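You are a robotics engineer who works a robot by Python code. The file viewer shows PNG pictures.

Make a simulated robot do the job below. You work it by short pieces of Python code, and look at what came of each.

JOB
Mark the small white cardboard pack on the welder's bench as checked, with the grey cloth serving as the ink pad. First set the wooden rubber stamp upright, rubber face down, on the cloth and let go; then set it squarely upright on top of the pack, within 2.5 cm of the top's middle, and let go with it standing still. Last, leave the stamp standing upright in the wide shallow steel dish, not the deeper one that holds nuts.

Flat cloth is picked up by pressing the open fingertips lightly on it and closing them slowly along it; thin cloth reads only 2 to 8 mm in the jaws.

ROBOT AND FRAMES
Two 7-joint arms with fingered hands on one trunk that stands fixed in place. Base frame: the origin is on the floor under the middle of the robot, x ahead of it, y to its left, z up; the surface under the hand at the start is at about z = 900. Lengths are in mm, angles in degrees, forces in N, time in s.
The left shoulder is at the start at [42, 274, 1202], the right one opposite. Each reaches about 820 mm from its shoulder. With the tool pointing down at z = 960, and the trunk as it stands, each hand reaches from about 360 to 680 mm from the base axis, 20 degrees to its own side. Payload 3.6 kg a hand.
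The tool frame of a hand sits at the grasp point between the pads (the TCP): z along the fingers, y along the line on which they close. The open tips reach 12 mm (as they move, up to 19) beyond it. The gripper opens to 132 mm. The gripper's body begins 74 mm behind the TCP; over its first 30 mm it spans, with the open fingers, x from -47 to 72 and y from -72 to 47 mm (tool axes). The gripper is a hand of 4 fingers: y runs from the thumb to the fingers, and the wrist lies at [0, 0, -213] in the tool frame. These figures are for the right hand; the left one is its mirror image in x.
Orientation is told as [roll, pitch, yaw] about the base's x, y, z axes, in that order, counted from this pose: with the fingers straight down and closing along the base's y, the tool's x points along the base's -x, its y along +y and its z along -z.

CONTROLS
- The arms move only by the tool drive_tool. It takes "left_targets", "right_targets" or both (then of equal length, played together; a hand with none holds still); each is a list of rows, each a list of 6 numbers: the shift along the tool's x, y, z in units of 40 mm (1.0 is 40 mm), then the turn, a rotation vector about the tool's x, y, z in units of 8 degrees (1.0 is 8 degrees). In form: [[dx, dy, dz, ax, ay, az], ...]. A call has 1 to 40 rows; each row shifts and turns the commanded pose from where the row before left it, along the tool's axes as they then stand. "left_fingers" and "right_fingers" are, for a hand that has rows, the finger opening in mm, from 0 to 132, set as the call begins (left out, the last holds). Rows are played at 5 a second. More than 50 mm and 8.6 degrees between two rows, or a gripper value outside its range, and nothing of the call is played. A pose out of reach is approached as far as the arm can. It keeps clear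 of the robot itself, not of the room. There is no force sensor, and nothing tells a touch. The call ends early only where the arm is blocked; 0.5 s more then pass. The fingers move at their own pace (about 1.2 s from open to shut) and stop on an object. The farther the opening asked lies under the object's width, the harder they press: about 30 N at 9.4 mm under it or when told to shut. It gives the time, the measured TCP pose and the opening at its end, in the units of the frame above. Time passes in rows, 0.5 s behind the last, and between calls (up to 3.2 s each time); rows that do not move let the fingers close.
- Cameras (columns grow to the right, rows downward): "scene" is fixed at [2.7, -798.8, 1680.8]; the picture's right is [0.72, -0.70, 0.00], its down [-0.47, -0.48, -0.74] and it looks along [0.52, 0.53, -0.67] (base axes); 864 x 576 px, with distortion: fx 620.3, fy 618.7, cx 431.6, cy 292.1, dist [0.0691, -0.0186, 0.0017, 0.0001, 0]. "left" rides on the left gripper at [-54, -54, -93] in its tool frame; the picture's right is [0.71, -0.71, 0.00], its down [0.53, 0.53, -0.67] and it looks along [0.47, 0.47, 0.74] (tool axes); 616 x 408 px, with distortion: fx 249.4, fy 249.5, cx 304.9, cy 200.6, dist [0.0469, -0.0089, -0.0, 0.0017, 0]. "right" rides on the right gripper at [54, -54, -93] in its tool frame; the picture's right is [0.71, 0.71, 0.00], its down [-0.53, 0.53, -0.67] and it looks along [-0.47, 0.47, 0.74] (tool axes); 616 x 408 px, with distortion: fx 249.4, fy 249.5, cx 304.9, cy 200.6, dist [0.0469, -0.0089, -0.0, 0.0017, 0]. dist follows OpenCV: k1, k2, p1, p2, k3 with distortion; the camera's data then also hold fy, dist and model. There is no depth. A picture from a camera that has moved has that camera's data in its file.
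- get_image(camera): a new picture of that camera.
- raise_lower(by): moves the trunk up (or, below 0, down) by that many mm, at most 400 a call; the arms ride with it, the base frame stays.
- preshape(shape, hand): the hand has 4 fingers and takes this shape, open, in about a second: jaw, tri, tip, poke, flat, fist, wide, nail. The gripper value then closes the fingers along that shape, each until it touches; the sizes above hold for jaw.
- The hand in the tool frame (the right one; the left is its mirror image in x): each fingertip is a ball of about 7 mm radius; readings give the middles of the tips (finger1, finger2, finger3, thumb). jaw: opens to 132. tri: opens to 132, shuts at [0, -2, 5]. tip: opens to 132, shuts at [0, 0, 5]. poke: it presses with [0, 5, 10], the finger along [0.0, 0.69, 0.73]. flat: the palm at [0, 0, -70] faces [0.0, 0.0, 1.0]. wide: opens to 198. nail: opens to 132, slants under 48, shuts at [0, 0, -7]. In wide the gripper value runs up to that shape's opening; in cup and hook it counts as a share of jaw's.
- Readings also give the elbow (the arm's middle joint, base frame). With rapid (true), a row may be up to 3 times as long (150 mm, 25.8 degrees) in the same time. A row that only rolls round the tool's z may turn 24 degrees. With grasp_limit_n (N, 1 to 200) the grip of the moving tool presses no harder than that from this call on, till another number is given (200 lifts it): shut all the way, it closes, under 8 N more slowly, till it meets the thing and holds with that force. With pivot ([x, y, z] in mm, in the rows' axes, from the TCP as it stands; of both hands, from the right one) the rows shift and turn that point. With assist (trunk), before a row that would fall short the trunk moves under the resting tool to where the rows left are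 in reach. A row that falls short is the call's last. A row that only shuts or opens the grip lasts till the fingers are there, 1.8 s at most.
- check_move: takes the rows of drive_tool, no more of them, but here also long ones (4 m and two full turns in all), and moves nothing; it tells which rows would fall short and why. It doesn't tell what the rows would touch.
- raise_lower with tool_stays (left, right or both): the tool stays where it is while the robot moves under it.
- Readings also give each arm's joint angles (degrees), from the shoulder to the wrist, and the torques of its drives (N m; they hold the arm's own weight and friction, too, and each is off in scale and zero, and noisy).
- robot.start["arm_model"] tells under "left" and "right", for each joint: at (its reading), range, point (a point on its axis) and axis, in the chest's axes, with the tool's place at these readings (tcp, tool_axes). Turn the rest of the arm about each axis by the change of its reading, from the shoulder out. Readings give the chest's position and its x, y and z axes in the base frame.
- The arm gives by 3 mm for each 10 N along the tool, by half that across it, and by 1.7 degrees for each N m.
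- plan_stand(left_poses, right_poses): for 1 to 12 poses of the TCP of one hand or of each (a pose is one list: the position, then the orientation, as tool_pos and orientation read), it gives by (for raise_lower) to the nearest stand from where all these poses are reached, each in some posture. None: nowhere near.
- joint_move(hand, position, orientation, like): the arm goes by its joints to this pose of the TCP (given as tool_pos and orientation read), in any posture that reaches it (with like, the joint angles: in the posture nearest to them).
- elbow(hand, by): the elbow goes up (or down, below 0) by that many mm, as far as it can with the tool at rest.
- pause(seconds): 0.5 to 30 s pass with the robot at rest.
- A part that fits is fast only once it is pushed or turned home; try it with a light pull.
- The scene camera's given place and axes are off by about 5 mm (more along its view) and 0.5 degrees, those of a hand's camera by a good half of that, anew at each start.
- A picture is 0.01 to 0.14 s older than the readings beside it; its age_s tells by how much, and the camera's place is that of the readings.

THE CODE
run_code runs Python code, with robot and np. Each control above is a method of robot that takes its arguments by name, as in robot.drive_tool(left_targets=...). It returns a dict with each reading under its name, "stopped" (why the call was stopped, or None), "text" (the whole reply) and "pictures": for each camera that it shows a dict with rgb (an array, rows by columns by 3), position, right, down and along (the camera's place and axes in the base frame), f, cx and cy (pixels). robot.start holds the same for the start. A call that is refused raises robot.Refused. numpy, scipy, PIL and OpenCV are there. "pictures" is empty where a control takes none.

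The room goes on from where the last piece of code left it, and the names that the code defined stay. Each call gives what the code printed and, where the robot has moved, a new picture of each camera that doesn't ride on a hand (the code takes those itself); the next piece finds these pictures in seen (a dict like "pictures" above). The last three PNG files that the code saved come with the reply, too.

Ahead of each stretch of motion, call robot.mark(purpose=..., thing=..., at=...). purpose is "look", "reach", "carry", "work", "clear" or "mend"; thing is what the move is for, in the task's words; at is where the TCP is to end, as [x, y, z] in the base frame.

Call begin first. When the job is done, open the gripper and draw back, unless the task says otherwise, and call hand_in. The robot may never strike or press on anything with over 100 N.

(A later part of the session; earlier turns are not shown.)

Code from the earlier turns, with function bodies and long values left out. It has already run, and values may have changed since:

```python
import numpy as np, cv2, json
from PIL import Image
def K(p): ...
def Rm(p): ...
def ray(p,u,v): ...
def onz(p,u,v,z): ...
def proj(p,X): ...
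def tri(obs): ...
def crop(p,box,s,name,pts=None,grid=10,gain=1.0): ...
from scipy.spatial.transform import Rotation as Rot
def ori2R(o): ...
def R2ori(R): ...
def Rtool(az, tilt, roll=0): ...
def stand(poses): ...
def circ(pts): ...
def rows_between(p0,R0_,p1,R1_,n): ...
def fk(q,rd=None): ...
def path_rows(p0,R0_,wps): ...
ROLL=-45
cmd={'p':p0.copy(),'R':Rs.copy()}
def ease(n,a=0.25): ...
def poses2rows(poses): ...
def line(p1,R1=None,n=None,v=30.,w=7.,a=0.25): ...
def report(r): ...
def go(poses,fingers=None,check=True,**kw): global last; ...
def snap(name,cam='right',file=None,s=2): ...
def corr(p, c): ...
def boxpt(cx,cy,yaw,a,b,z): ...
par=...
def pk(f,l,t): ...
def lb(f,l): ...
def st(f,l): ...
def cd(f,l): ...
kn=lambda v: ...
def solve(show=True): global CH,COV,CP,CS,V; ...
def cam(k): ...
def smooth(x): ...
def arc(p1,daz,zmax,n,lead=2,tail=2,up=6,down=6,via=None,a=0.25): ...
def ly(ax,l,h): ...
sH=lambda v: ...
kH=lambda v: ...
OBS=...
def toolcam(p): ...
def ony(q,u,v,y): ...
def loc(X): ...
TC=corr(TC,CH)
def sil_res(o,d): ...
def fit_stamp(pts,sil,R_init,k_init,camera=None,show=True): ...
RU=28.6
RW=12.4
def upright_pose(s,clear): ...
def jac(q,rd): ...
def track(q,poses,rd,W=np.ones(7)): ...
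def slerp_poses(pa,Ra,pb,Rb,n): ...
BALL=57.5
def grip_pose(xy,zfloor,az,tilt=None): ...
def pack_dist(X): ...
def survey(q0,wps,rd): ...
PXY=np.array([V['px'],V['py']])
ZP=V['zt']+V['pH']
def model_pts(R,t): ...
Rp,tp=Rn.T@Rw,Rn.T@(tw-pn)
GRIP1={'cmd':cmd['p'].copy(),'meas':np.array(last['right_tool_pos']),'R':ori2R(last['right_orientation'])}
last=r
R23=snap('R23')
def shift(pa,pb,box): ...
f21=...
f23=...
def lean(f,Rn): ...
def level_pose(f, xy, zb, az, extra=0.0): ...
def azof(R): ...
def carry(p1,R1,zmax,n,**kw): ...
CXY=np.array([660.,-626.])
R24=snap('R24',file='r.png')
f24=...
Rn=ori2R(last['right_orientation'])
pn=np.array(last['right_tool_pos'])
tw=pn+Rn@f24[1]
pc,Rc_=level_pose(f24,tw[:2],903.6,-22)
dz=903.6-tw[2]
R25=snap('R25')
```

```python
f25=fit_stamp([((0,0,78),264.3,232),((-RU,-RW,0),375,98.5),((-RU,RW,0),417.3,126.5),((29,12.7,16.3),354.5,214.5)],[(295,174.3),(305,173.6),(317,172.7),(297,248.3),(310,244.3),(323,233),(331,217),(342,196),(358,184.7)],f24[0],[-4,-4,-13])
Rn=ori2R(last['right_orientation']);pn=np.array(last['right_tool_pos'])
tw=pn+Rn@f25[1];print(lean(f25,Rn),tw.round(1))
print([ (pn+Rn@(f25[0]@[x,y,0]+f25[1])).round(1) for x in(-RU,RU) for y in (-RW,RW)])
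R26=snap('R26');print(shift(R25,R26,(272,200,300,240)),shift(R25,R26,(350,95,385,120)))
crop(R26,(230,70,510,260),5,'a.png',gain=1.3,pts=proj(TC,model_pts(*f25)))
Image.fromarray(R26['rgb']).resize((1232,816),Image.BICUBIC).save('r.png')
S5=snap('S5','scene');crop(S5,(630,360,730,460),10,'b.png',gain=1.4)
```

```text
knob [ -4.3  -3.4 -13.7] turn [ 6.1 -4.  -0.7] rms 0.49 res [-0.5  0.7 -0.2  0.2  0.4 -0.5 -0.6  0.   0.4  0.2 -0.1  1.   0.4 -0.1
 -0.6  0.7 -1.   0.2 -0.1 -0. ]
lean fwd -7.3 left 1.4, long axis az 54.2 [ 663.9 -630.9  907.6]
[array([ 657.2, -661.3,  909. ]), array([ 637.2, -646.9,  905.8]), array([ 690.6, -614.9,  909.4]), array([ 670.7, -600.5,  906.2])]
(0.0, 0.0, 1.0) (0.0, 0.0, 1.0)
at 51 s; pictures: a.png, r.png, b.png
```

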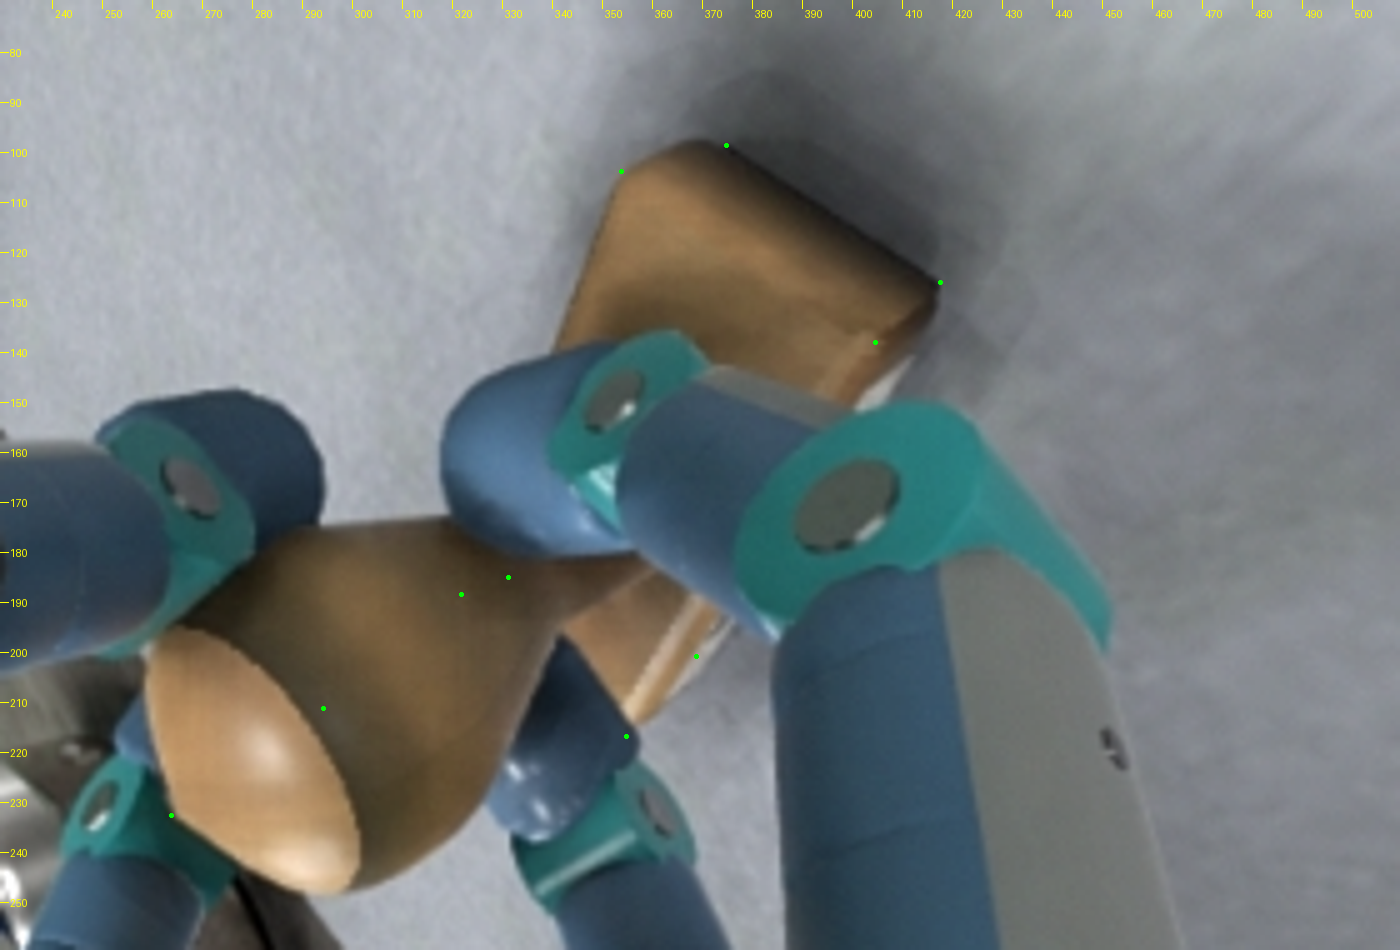

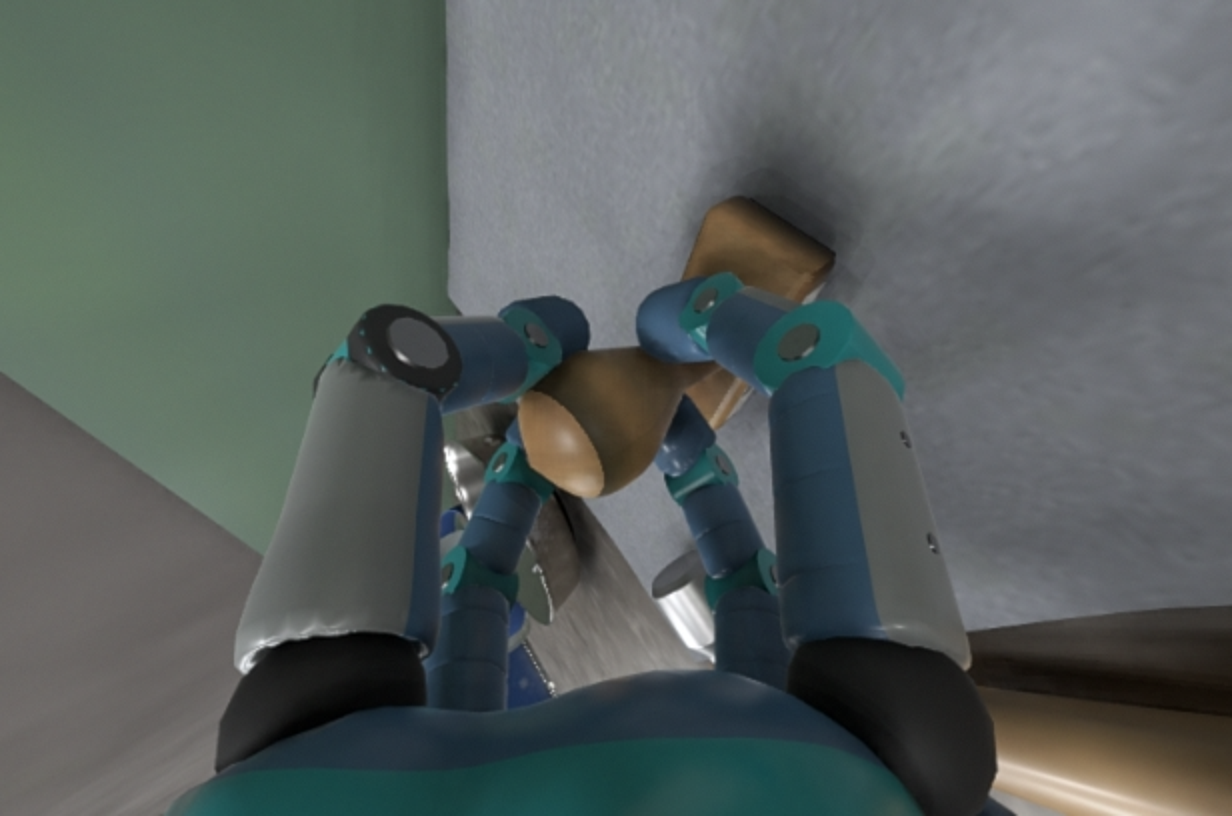

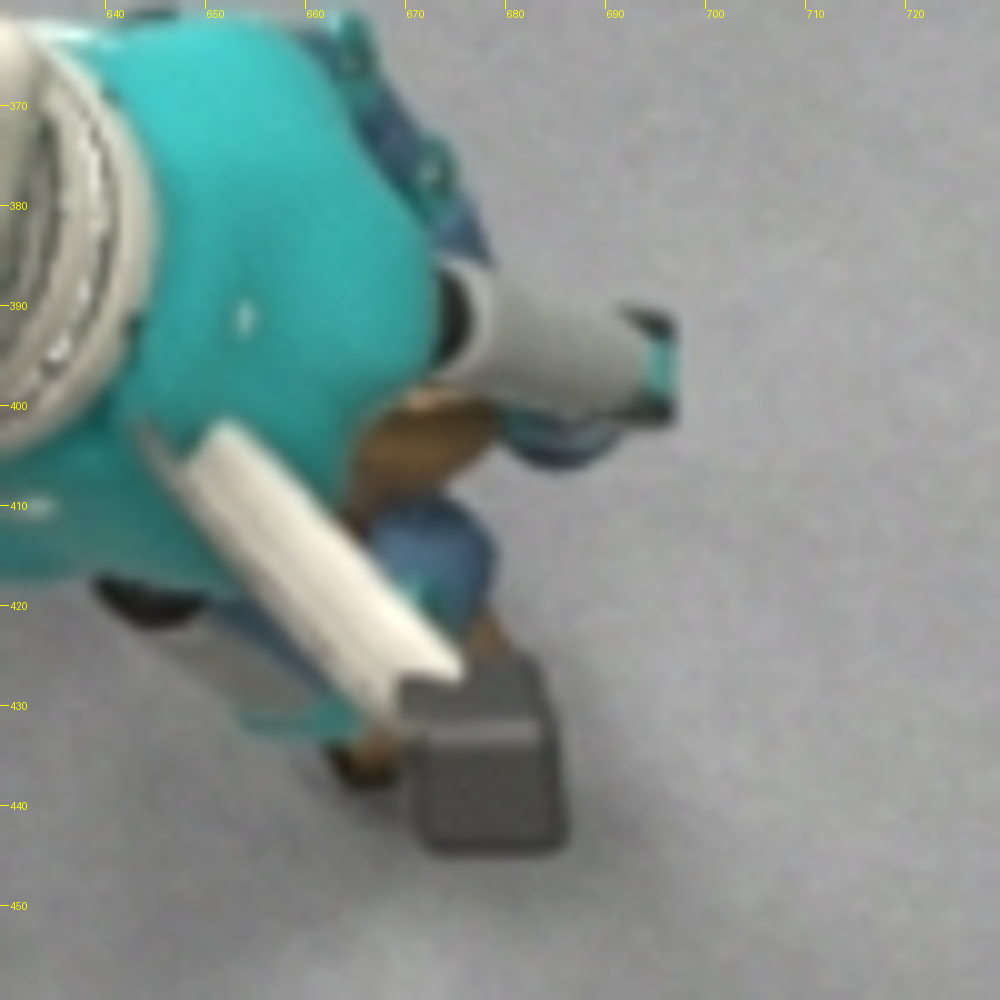

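```python
print('ball in tool at the last good grip',(f21[0]@[0,0,BALL]+f21[1]).round(1))
BIN=np.array([-0.3,-0.3,-2.2])
def grip_at(xy,zfloor,az,tilt):
    R=Rtool(az,tilt,ROLL);return np.array([xy[0],xy[1],zfloor+BALL])-R@BIN,R
AZ=-22
pg,Rg=grip_at(tw[:2],906,AZ,60);print(pg)
robot.mark(purpose='clear',thing='wooden rubber stamp standing on the grey cloth',at=[float(x) for x in pg.round()])
ps=[(cmd['p'].copy(),cmd['R'].copy())]+line(pg-[0,-1,1.0],Rg,n=4)
r=go(ps,fingers=58)
R27=snap('R27')
Rn=ori2R(last['right_orientation']);pn=np.array(last['right_tool_pos'])
Rw=Rot.from_euler('z',54.2,degrees=True).as_matrix();tw=np.r_[tw[:2],906]
Rp,tp=Rn.T@Rw,Rn.T@(tw-pn)
crop(R27,(230,70,510,260),5,'a.png',gain=1.3,pts=proj(TC,model_pts(Rp,tp)))
```

```text
ball in tool at the last good grip [-1.  -0.2 -2.7]
[ 665.4846413  -631.58253501  962.03257654]
rows 5 max step 2.3 2.7
t 53.6 stopped None tcp [664.8, -630.6, 962.1] err [-0.7 -0.   1.1] rot err [ 0.14 -0.2   0.05] open 57.1
 q [45.4, 66.8, -43.8, 62.0, -140.6, 31.3, 92.1] tau [12.44, 11.01, 5.52, 0.78, -0.19, -0.56, -0.1] elbow [205.6, -536.4, 1108.2] chest [4.6, -0.4, 1171.4]
 tips [[35.5, 0.0, 4.5], [-0.1, 35.4, 4.9], [-34.4, -0.4, 6.1], [-0.5, -36.5, 5.0]]
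at 54 s; pictures: scene, a.png
```

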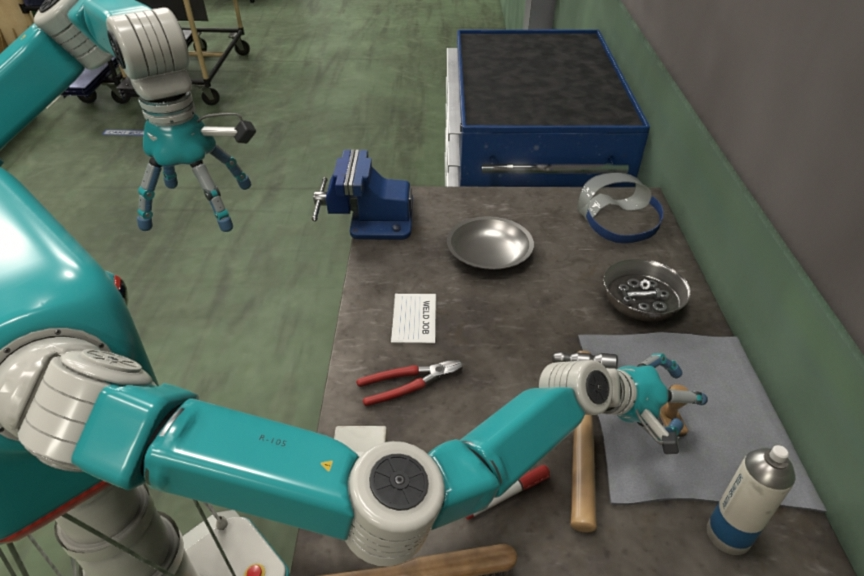

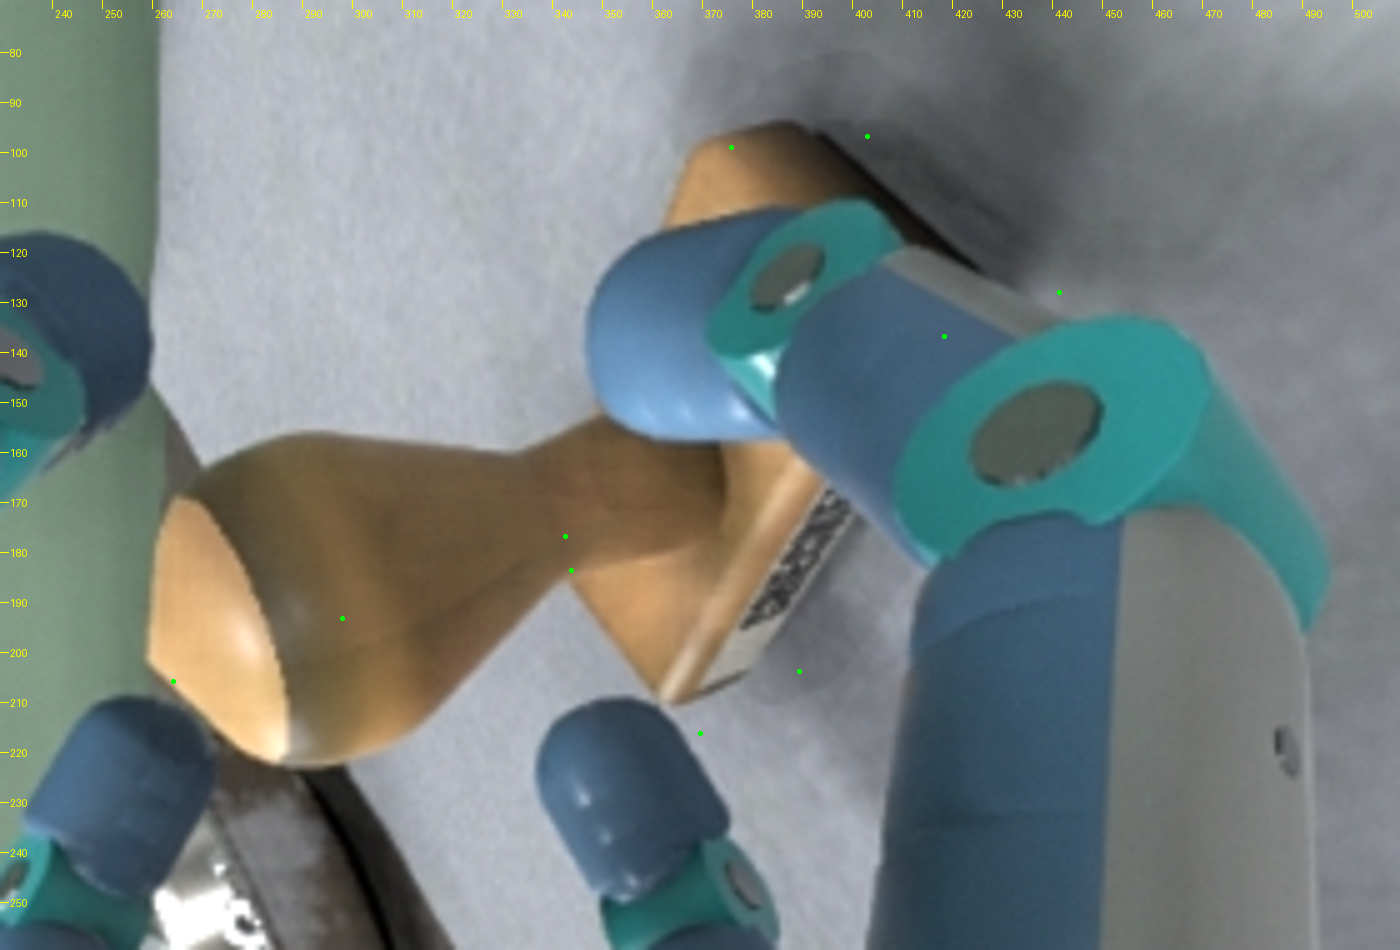

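```python
r=robot.pause(seconds=1.0);last=r;report(r)
R28=snap('R28');print('moved',shift(R27,R28,(255,165,300,225)),shift(R27,R28,(350,185,380,212)))
f28=fit_stamp([((0,0,78),258.8,201.3),((-RU,-RW,0),394.5,96),((29,12.7,16.3),363,210.3)],[(272,162.5),(282,157.3),(292,155.7),(310,157.7),(332,160.2),(345,154.3),(290,223),(302,220.7),(313,215),(328,200.5),(344,184.7),(362,180)],Rp,[0,0,0])
Rn=ori2R(last['right_orientation']);pn=np.array(last['right_tool_pos'])
tw=pn+Rn@f28[1];print(lean(f28,Rn),tw.round(1),'ball in tool',(f28[0]@[0,0,BALL]+f28[1]).round(1))
crop(R28,(230,70,510,260),5,'a.png',gain=1.3,pts=proj(TC,model_pts(*f28)))
S6=snap('S6','scene');crop(S6,(630,350,730,460),10,'b.png',gain=1.4,pts=proj(cam('S0'),model_pts(Rn@f28[0],tw)))
```

```text
t 54.6 stopped None tcp [664.7, -630.7, 961.8] err [-0.8 -0.1  0.8] rot err [ 0.14 -0.2   0.05] open 57.1
 q [45.4, 66.8, -43.8, 61.9, -140.5, 31.3, 92.0] tau [12.93, 10.76, 5.32, 0.71, -0.31, -0.47, -0.09] elbow [205.6, -536.4, 1108.2] chest [4.6, -0.4, 1171.4]
 tips [[35.5, 0.0, 4.5], [-0.1, 35.4, 4.9], [-34.4, -0.4, 6.1], [-0.5, -36.5, 5.0]]
moved (-0.6, 0.0, 1.0) (-0.4, 0.0, 0.99)
knob [-4.6 -5.   0.3] turn [ 0.2 -0.4  0.3] rms 0.45 res [ 0.3  0.1 -0.2 -0.5 -0.4 -0.  -0.4  0.5  0.5 -0.3 -0.8  0.   0.3 -0.2
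  0.2  0.4 -1.3 -0.6  0.  -0.   0. ]
lean fwd -0.4 left -0.3, long axis az 54.2 [ 668.5 -632.2  906.5] ball in tool [-2.4 -2.8  2.1]
at 55 s; pictures: scene, a.png, b.png
```

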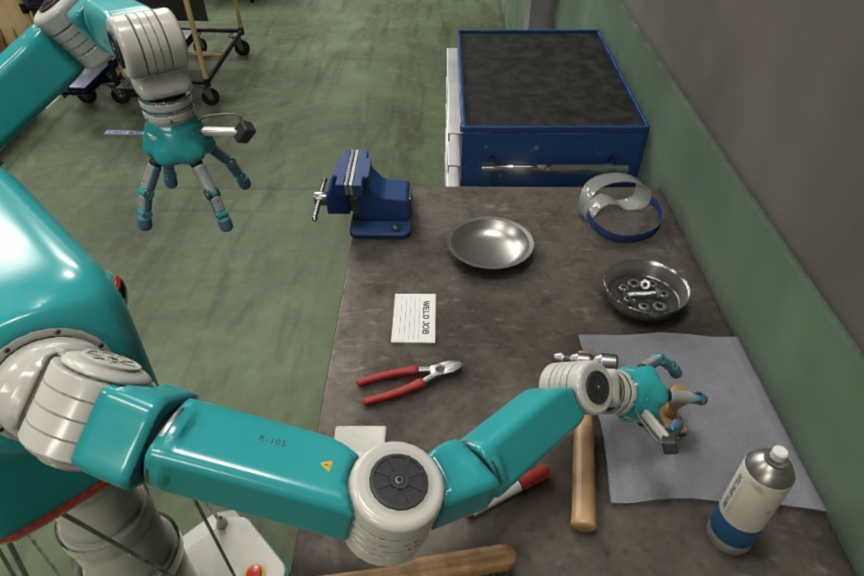

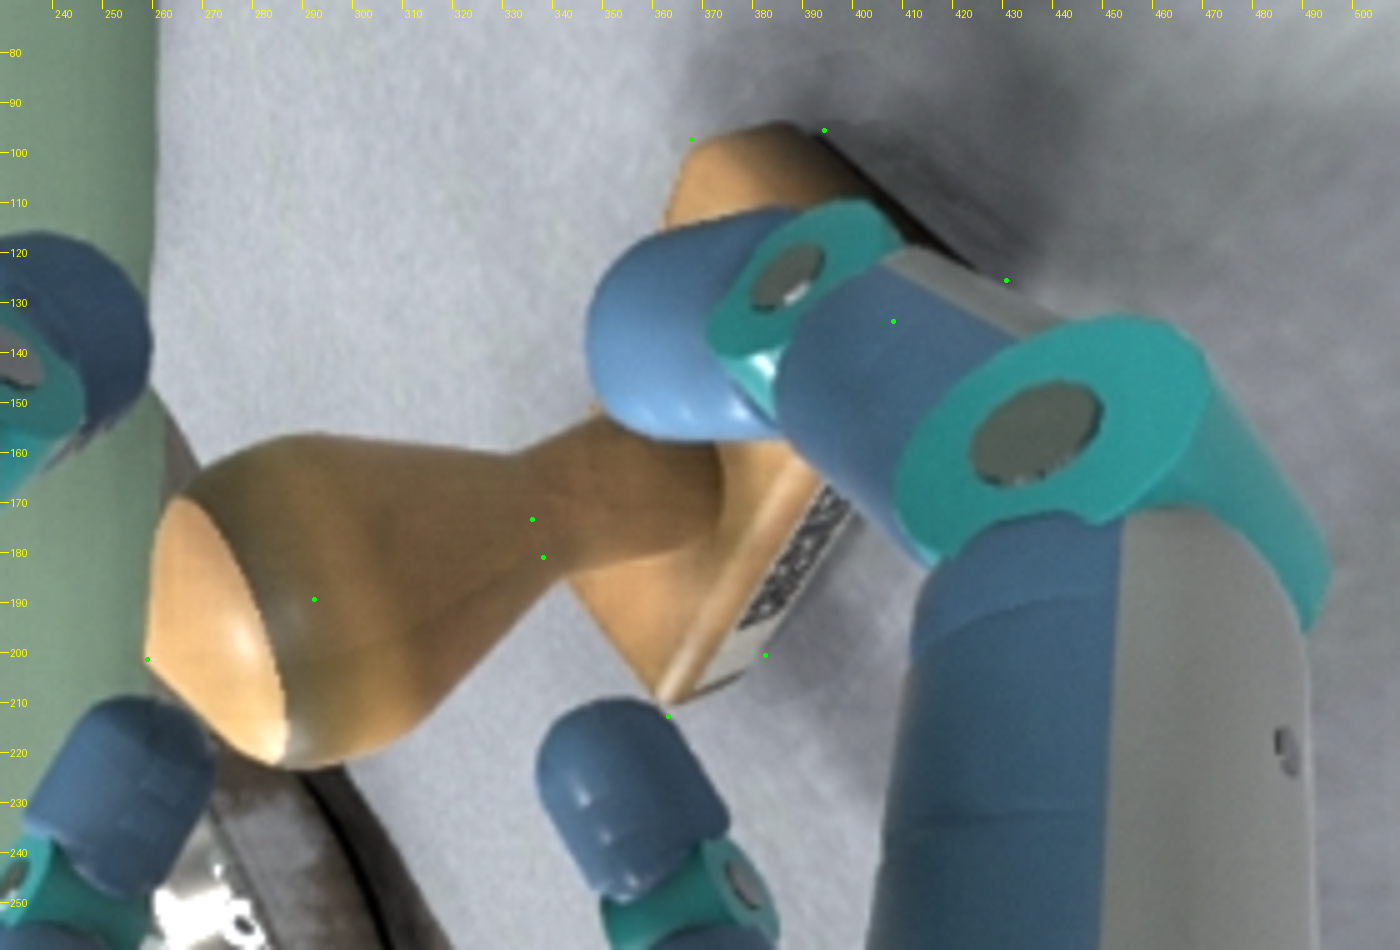

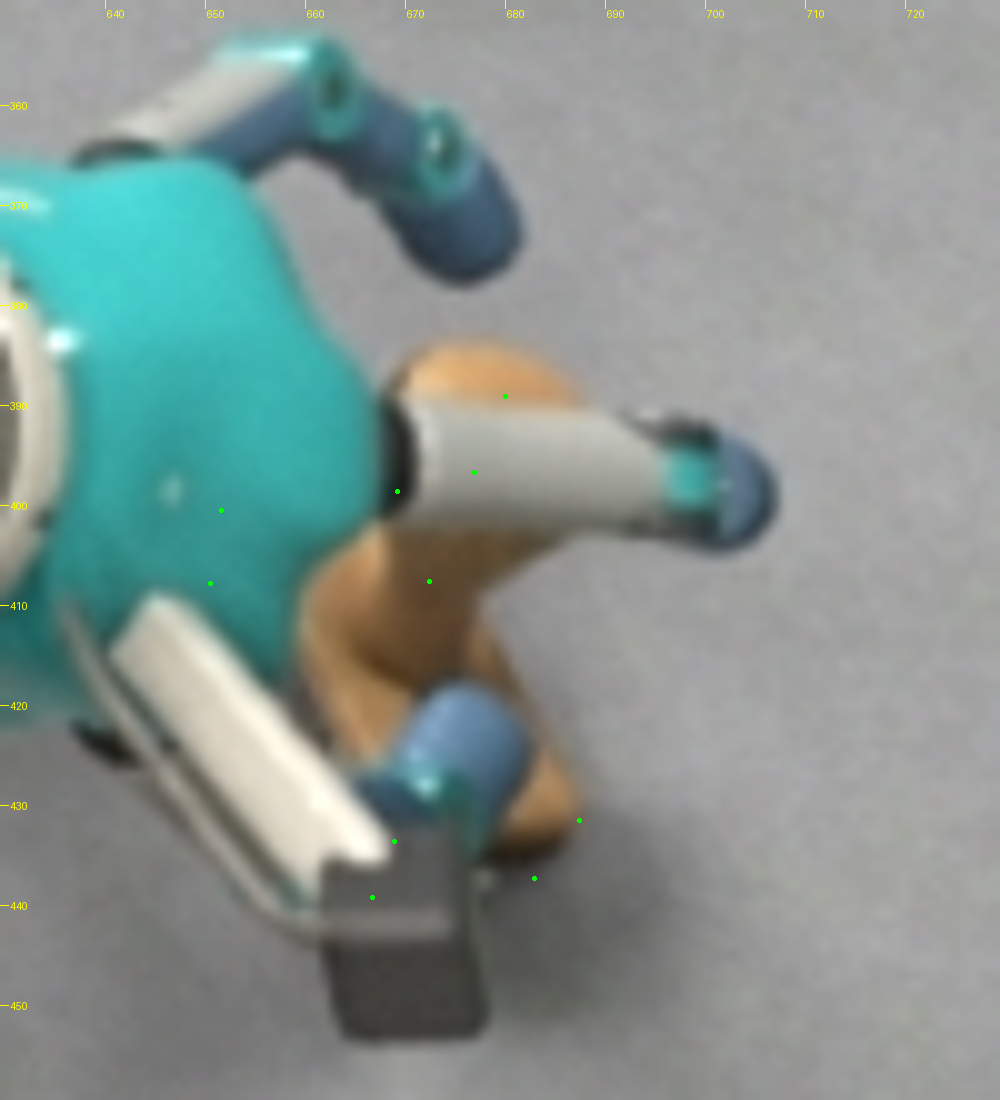

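```python
def track_pose(pa,pb,f,boxes):
    # new in-hand translation of a standing stamp from the shift of the knob in the picture
    s=np.mean([shift(pa,pb,b)[:2] for b in boxes],0);return s
d=(f28[0]@[0,0,BALL]+f28[1])-np.array([-0.3,-0.3,-2.0])
p1=cmd['p']+cmd['R']@d
robot.mark(purpose='reach',thing='wooden rubber stamp',at=[float(x) for x in p1.round()])
r=go(line(p1,n=2))
R29=snap('R29')
exp=proj(TC,f28[0]@[0,0,70]+f28[1]-d)[0]-proj(TC,f28[0]@[0,0,70]+f28[1])[0]
def shift2(pa,pb,box,m=16):
    A=cv2.cvtColor(pa['rgb'],cv2.COLOR_RGB2GRAY).astype(np.float32);B=cv2.cvtColor(pb['rgb'],cv2.COLOR_RGB2GRAY).astype(np.float32)
    t=A[box[1]:box[3],box[0]:box[2]];s=B[box[1]-m:box[3]+m,box[0]-m:box[2]+m]
    t=cv2.resize(t,None,fx=4,fy=4,interpolation=cv2.INTER_CUBIC);s=cv2.resize(s,None,fx=4,fy=4,interpolation=cv2.INTER_CUBIC)
    c=cv2.matchTemplate(s,t,cv2.TM_CCOEFF_NORMED);_,v,_,l=cv2.minMaxLoc(c);return np.array([l[0]/4-m,l[1]/4-m,v])
got=shift2(R28,R29,(262,172,292,205));print('expected',exp.round(1),'got',got.round(2))
crop(R29,(230,70,510,260),5,'a.png',gain=1.3,pts=proj(TC,model_pts(f28[0],f28[1]-d)))
if np.abs(got[:2]-exp).max()<2.5:
    r=go([(cmd['p'],cmd['R'])],fingers=0,grasp_limit_n=4,check=False)
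    R30=snap('R30');crop(R30,(230,70,510,260),5,'b.png',gain=1.3)
```

```text
rows 2 max step 2.6 0.0
t 55.3 stopped None tcp [669.4, -633.8, 963.0] err [-0.8 -1.   1.2] rot err [ 0.14 -0.2   0.05] open 57.1
 q [46.5, 66.1, -44.3, 59.8, -139.0, 30.6, 90.2] tau [13.33, 10.33, 5.15, 0.59, -0.24, -0.48, -0.14] elbow [212.7, -533.8, 1108.8] chest [4.6, -0.4, 1171.4]
 tips [[35.5, 0.0, 4.5], [-0.1, 35.4, 4.9], [-34.4, -0.4, 6.1], [-0.5, -36.5, 5.0]]
expected [6.5 6.3] got [7.   6.75 0.99]
rows 1 max step 0.0 0.0
t 56.9 stopped None tcp [669.2, -633.8, 963.2] err [-1.  -1.   1.4] rot err [ 0.07 -0.12  0.05] open 26.7
 q [46.4, 66.2, -44.3, 59.9, -139.0, 30.7, 90.2] tau [13.11, 10.46, 5.25, 0.33, -0.29, -0.49, -0.1] elbow [212.7, -533.8, 1108.8] chest [4.6, -0.4, 1171.4]
 tips [[20.8, 0.1, 4.3], [-0.1, 20.7, 5.5], [-18.1, 0.4, 4.2], [-0.2, -19.7, 5.3]]
at 57 s; pictures: scene, a.png, b.png
```

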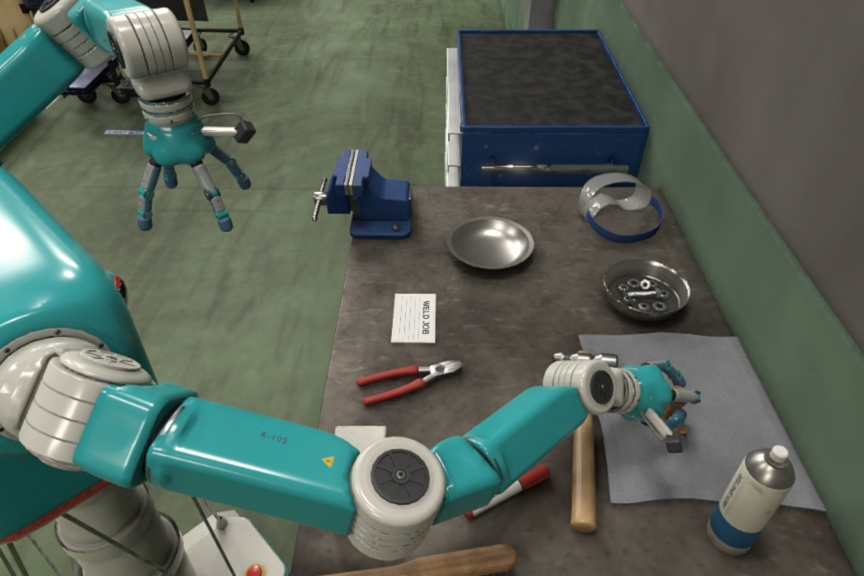

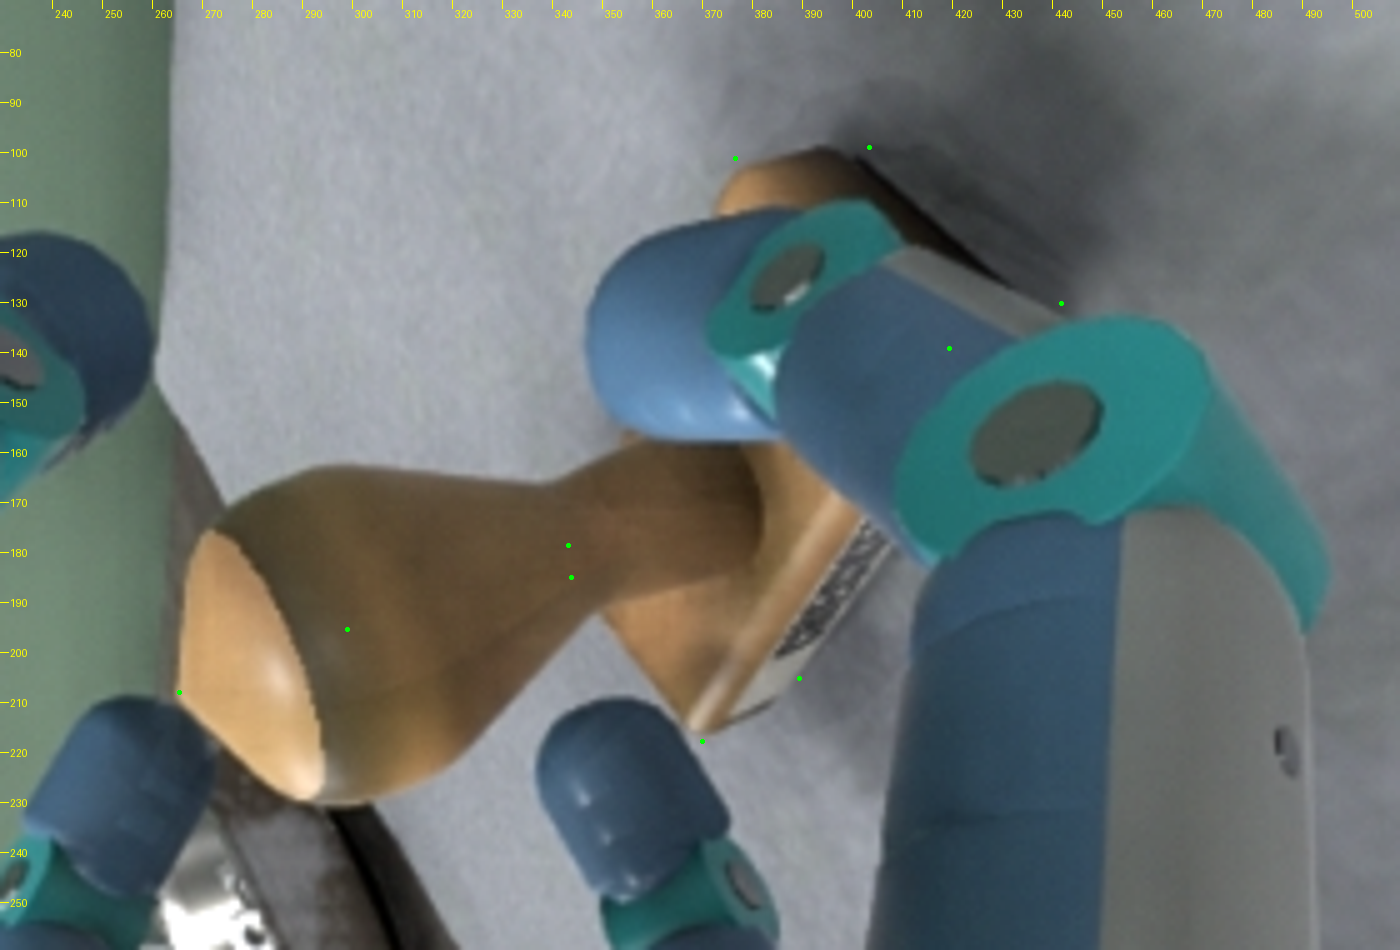

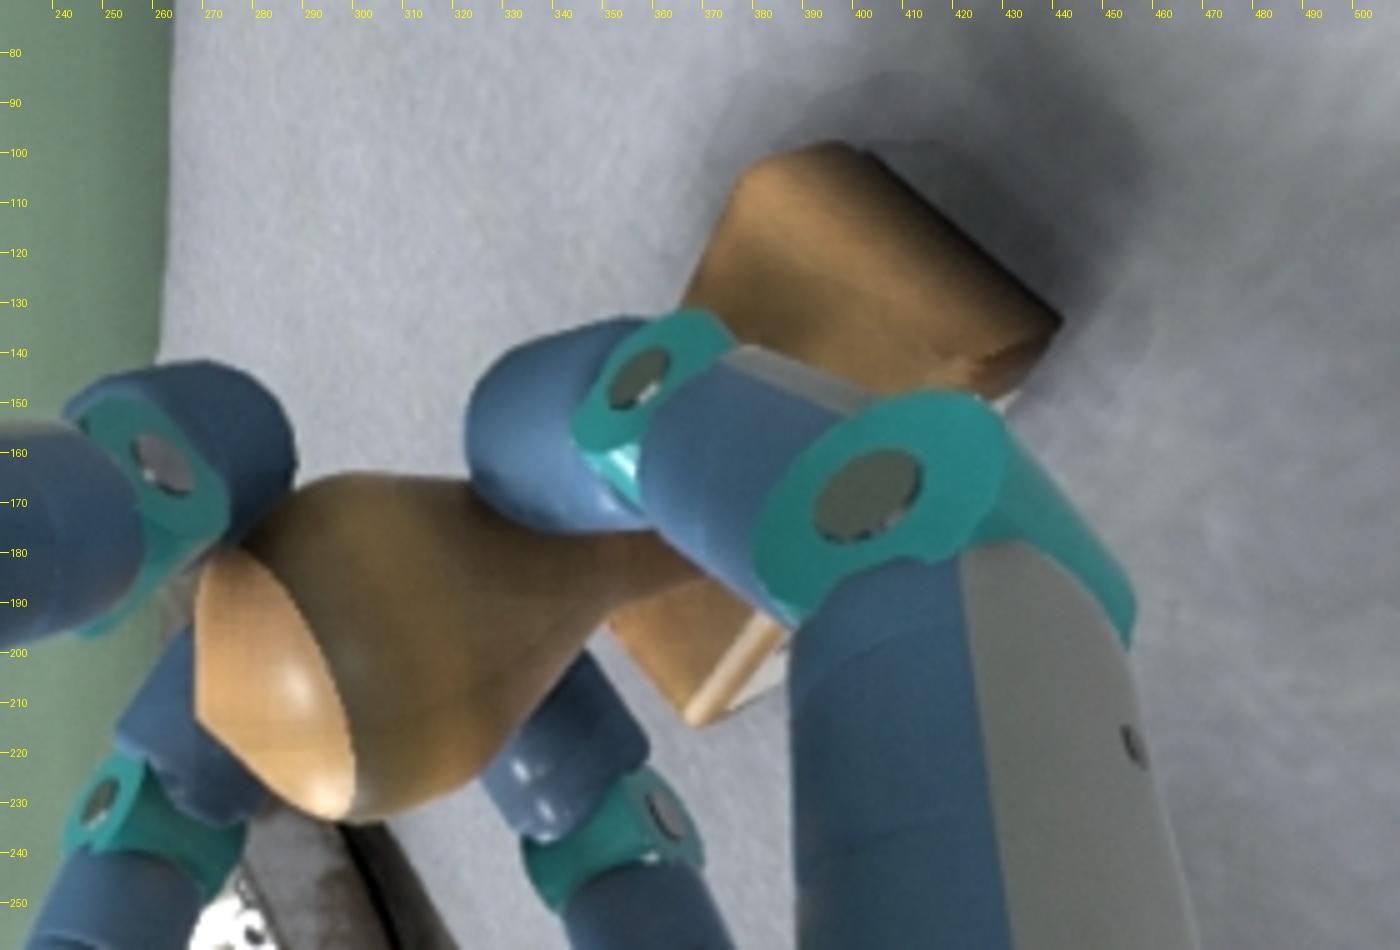

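```python
f30=fit_stamp([((0,0,78),268.5,213.3),((-RU,-RW,0),403.5,99.7),((-RU,RW,0),442.3,133.7),((29,12.7,16.3),368,215)],[(292,165),(301,163.4),(320,165.5),(300,234),(312,231.3),(324,224.7),(337,208),(352,191.3),(365,186.5)],f28[0],[-2,-2,-4])
Rn=ori2R(last['right_orientation']);pn=np.array(last['right_tool_pos']);print(lean(f30,Rn),(pn+Rn@f30[1]).round(1))
pp,Rp_=level_pose(f23,PXY,ZP+16,60.5)
print(pp,np.degrees(np.arccos(-Rp_[2,2])))
ps=carry(pp-[0,0,1.5],Rp_,1062,16,lead=2,tail=1,up=10,down=4)
qs=track(last['right_joint angles'],ps,last)
for (p,R),q in list(zip(ps,qs))[::2]: print(p.round(),q.round(),fk(q,last)[2][3].round())
robot.mark(purpose='carry',thing='wooden rubber stamp onto the white cardboard pack',at=[float(pp[0].round()),float(pp[1].round()),float((pp[2]-16).round())])
r=go(ps)
R31=snap('R31',file='r.png');crop(R31,(230,20,560,260),4,'a.png',gain=1.0)
```

```text
knob [-1.7 -1.9 -6.2] turn [ 4.3 -0.6  2. ] rms 0.77 res [-0.8 -0.4 -0.1 -0.1 -0.  -0.9 -1.6 -1.   0.3  0.9 -0.8  0.6 -0.   0.6
 -1.1 -1.3 -1.3  0.1 -0.   0.1]
lean fwd -3.8 left -0.5, long axis az 50.9 [ 669.4 -633.5  907.6]
[ 267.81349054 -395.48394804 1043.13701449] 52.99490401722208
[ 670. -633.  965.] [  47.   66.  -45.   59. -139.   31.   90.] [ 214. -531. 1109.]
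[ 664. -629.  983.] [  47.   69.  -45.   63. -135.   33.   88.] [ 206. -540. 1121.]
[ 622. -604. 1012.] [  41.   81.  -44.   79. -125.   30.   84.] [ 156. -571. 1155.]
[ 561. -568. 1040.] [  35.   97.  -45.   95. -104.   21.   69.] [  98. -586. 1214.]
[ 500. -532. 1059.] [ 26. 111. -44. 105. -51.  13.  19.] [  54. -578. 1275.]
[ 438. -496. 1062.] [ 40. 120. -63. 113.  -4.  19. -33.] [  20. -564. 1310.]
[ 377. -460. 1062.] [ 47. 127. -73. 120.   2.  30. -49.] [ -11. -552. 1328.]
[ 316. -424. 1062.] [ 49. 133. -78. 126.   1.  39. -58.] [ -37. -538. 1341.]
[ 274. -399. 1052.] [ 49. 136. -81. 131.  -1.  44. -65.] [ -49. -530. 1347.]
[ 268. -395. 1042.] [ 49. 135. -83. 132.  -1.  44. -67.] [ -46. -533. 1344.]
rows 19 max step 38.1 6.4
t 61.4 stopped None tcp [269.5, -394.9, 1043.7] err [1.7 0.6 2.1] rot err [ 0.11 -0.29 -0.24] open 27.6
 q [49.7, 135.8, -83.5, 131.9, -1.5, 43.7, -66.6] tau [0.6, 6.45, 4.42, -1.5, 0.36, 0.13, -0.05] elbow [-51.6, -528.4, 1346.2] chest [4.2, -0.3, 1171.4]
 tips [[20.8, 0.1, 4.3], [-0.3, 19.0, 5.4], [-16.9, 0.2, 5.3], [-0.2, -19.7, 5.3]]
at 61 s; pictures: scene, r.png, a.png
```

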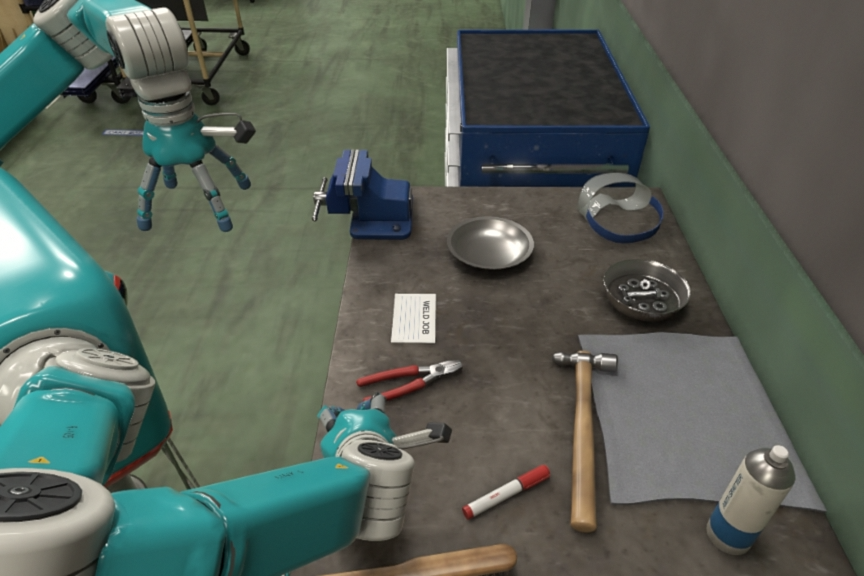

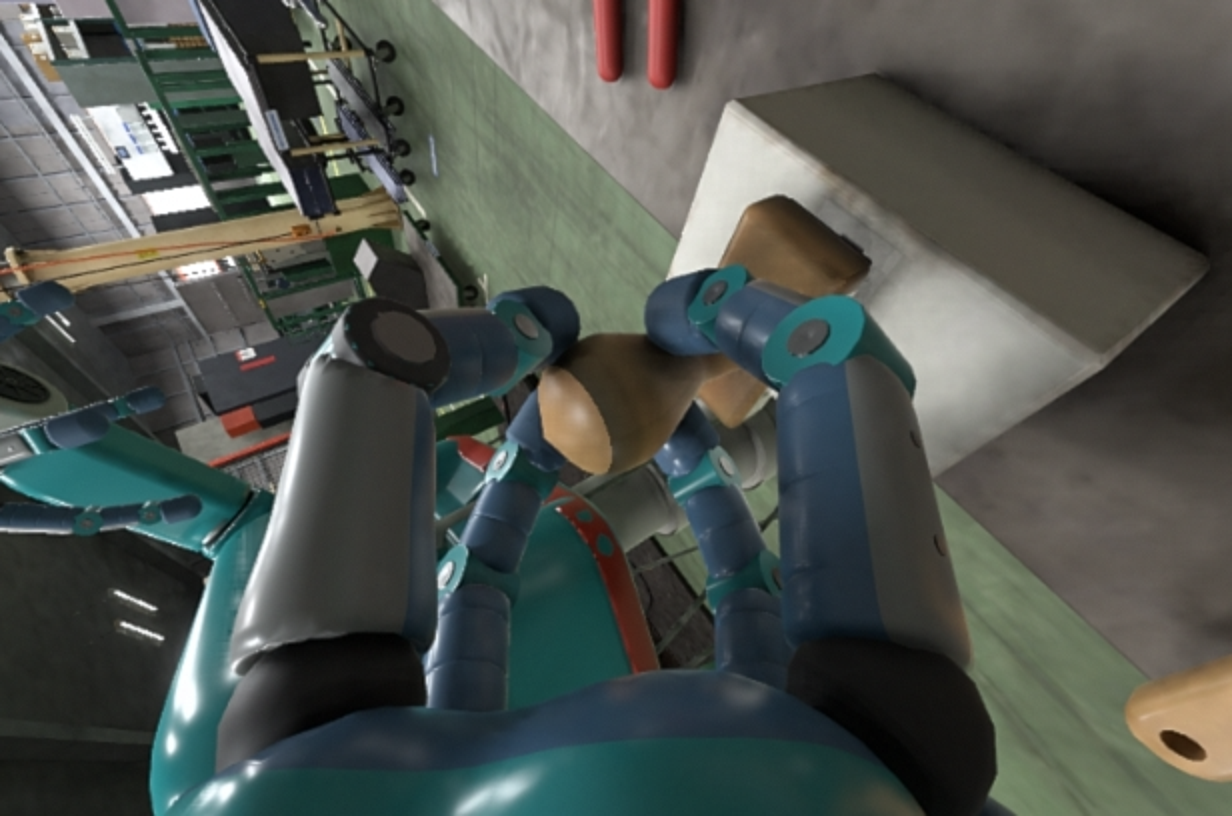

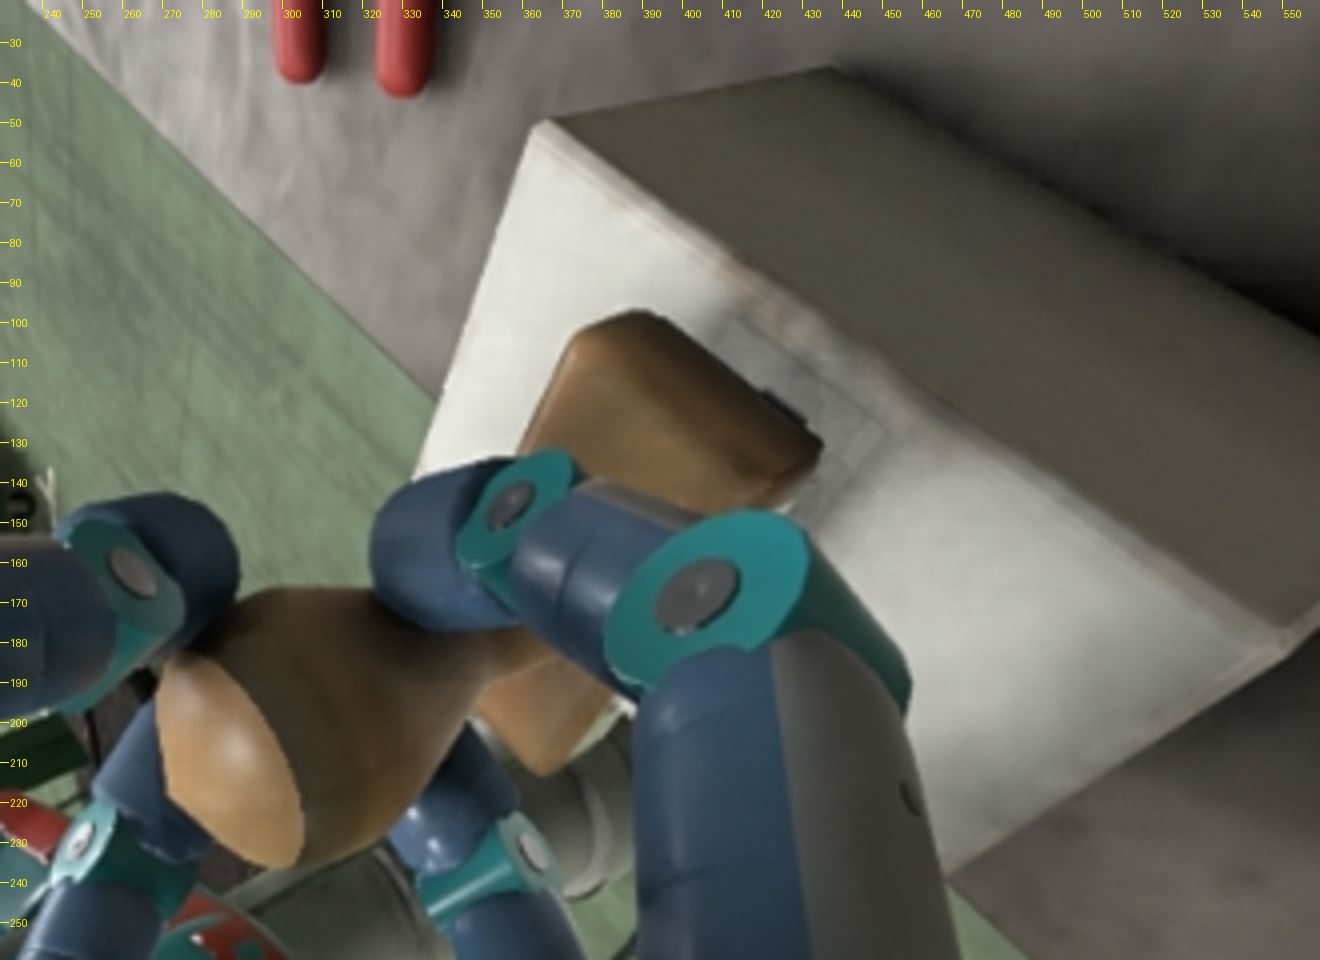

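```python
f31=fit_stamp([((0,0,78),271,218.3),((-RU,-RW,0),395.5,98.3),((-RU,RW,0),435.3,130),((29,12.7,16.3),365,213.5)],[(296,166.7),(305,166),(320,166.2),(302,236.8),(314,234),(326,226),(338,208),(351,190.3),(366,184.3)],f30[0],[-2,-2,-7])
Rn=ori2R(last['right_orientation']);pn=np.array(last['right_tool_pos']);tw=pn+Rn@f31[1];print(lean(f31,Rn),tw.round(1))
def edge(fa,fb,u,w):
    def f(v,c):
        P_=proj(c,[fa(v)+(fb(v)-fa(v))*s for s in np.linspace(0,1,41)]);i=min(max(np.argmin(np.linalg.norm(P_-[u,w],axis=1)),1),39)
        d=P_[i+1]-P_[i-1];d/=np.linalg.norm(d);e=np.array([u,w])-P_[i];return d[0]*e[1]-d[1]*e[0]
    return f
OBS+=[('R31',pk(1,-1,1),363.7,48.7,1.2),('R31',pk(-1,-1,1),553,182.5,1.5),('R31',pk(1,-1,0),438,34.8,1.2),('R31',pk(-1,-1,0),606,131,1.5),
      ('R31',edge(pk(1,-1,1),pk(1,1,1),332.5,138),None,None,.7),('R31',edge(pk(-1,-1,1),pk(-1,1,1),466,238.3),None,None,.8)]
par.update(V);solve()
c=cam('R31')
# stamp in the same camera
Rc=Rm(c).T@Rm(TC);tc=c['position']-Rc@TC['position'];print('tool from camera',tc.round(1),'reading',pn)
tw2=tc+Rc@f31[1];print('stamp face',tw2.round(1),lean(f31,Rc),'pack top',round(V['px'],1),round(V['py'],1),round(V['zt']+V['pH'],1))
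crop(R31,(330,20,616,260),4,'a.png',gain=1.1,pts=proj(c,[pk(f,l,t)(V) for f in(1,-1) for l in (1,-1) for t in (0,1)]+[lb(f,l)(V) for f in (1,-1) for l in (1,-1)]))
```

```text
knob [-1.7 -1.5 -7.6] turn [ 3.3 -3.5 -0.3] rms 0.77 res [-1.2 -0.5 -0.3 -0.1  0.1 -0.9 -1.7 -1.1  0.1  0.3  0.4  0.7  0.3 -0.
 -1.2 -1.6 -0.6  0.1 -0.1 -0. ]
lean fwd -1.8 left 1.0, long axis az 134.2 [ 268.8 -397.7  989.1]
{'zt': (901.6, 1.5), 'px': (265.1, 0.6), 'py': (-398.6, 1.0), 'pyaw': (45.8, 0.2), 'pL': (108.2, 0.5), 'pW': (68.8, 0.5), 'pH': (71.8, 0.6), 'sx': (365.2, 0.6), 'sy': (-414.4, 1.0), 'syaw': (72.4, 0.6), 'sL': (60.5, 0.5), 'sW': (27.8, 0.6), 'sH': (16.2, 0.5), 'kH': (62.1, 0.7), 'cx': (552.6, 1.2), 'cy': (-197.5, 1.2), 'cyaw': (45.1, 0.3), 'cL': (128.7, 0.9), 'cW': (77.5, 0.5), 'lL': (24.2, 0.4), 'lW': (59.3, 0.5), 'lx': (573.5, 1.2), 'ly': (-494.7, 0.8), 'lyaw': (46.7, 0.6)}
scene [ 4.19 -2.23  3.33  0.28  0.12 -0.22] hand [-0.09 -0.91  1.01 -0.02 -0.12  0.12] rms 0.5
tool from camera [ 269.7 -394.8 1040.9] reading [ 269.5 -394.9 1043.7]
stamp face [ 268.9 -397.8  986.3] lean fwd -1.6 left 1.0, long axis az 134.5 pack top 265.1 -398.6 973.4
at 61 s; pictures: a.png
```

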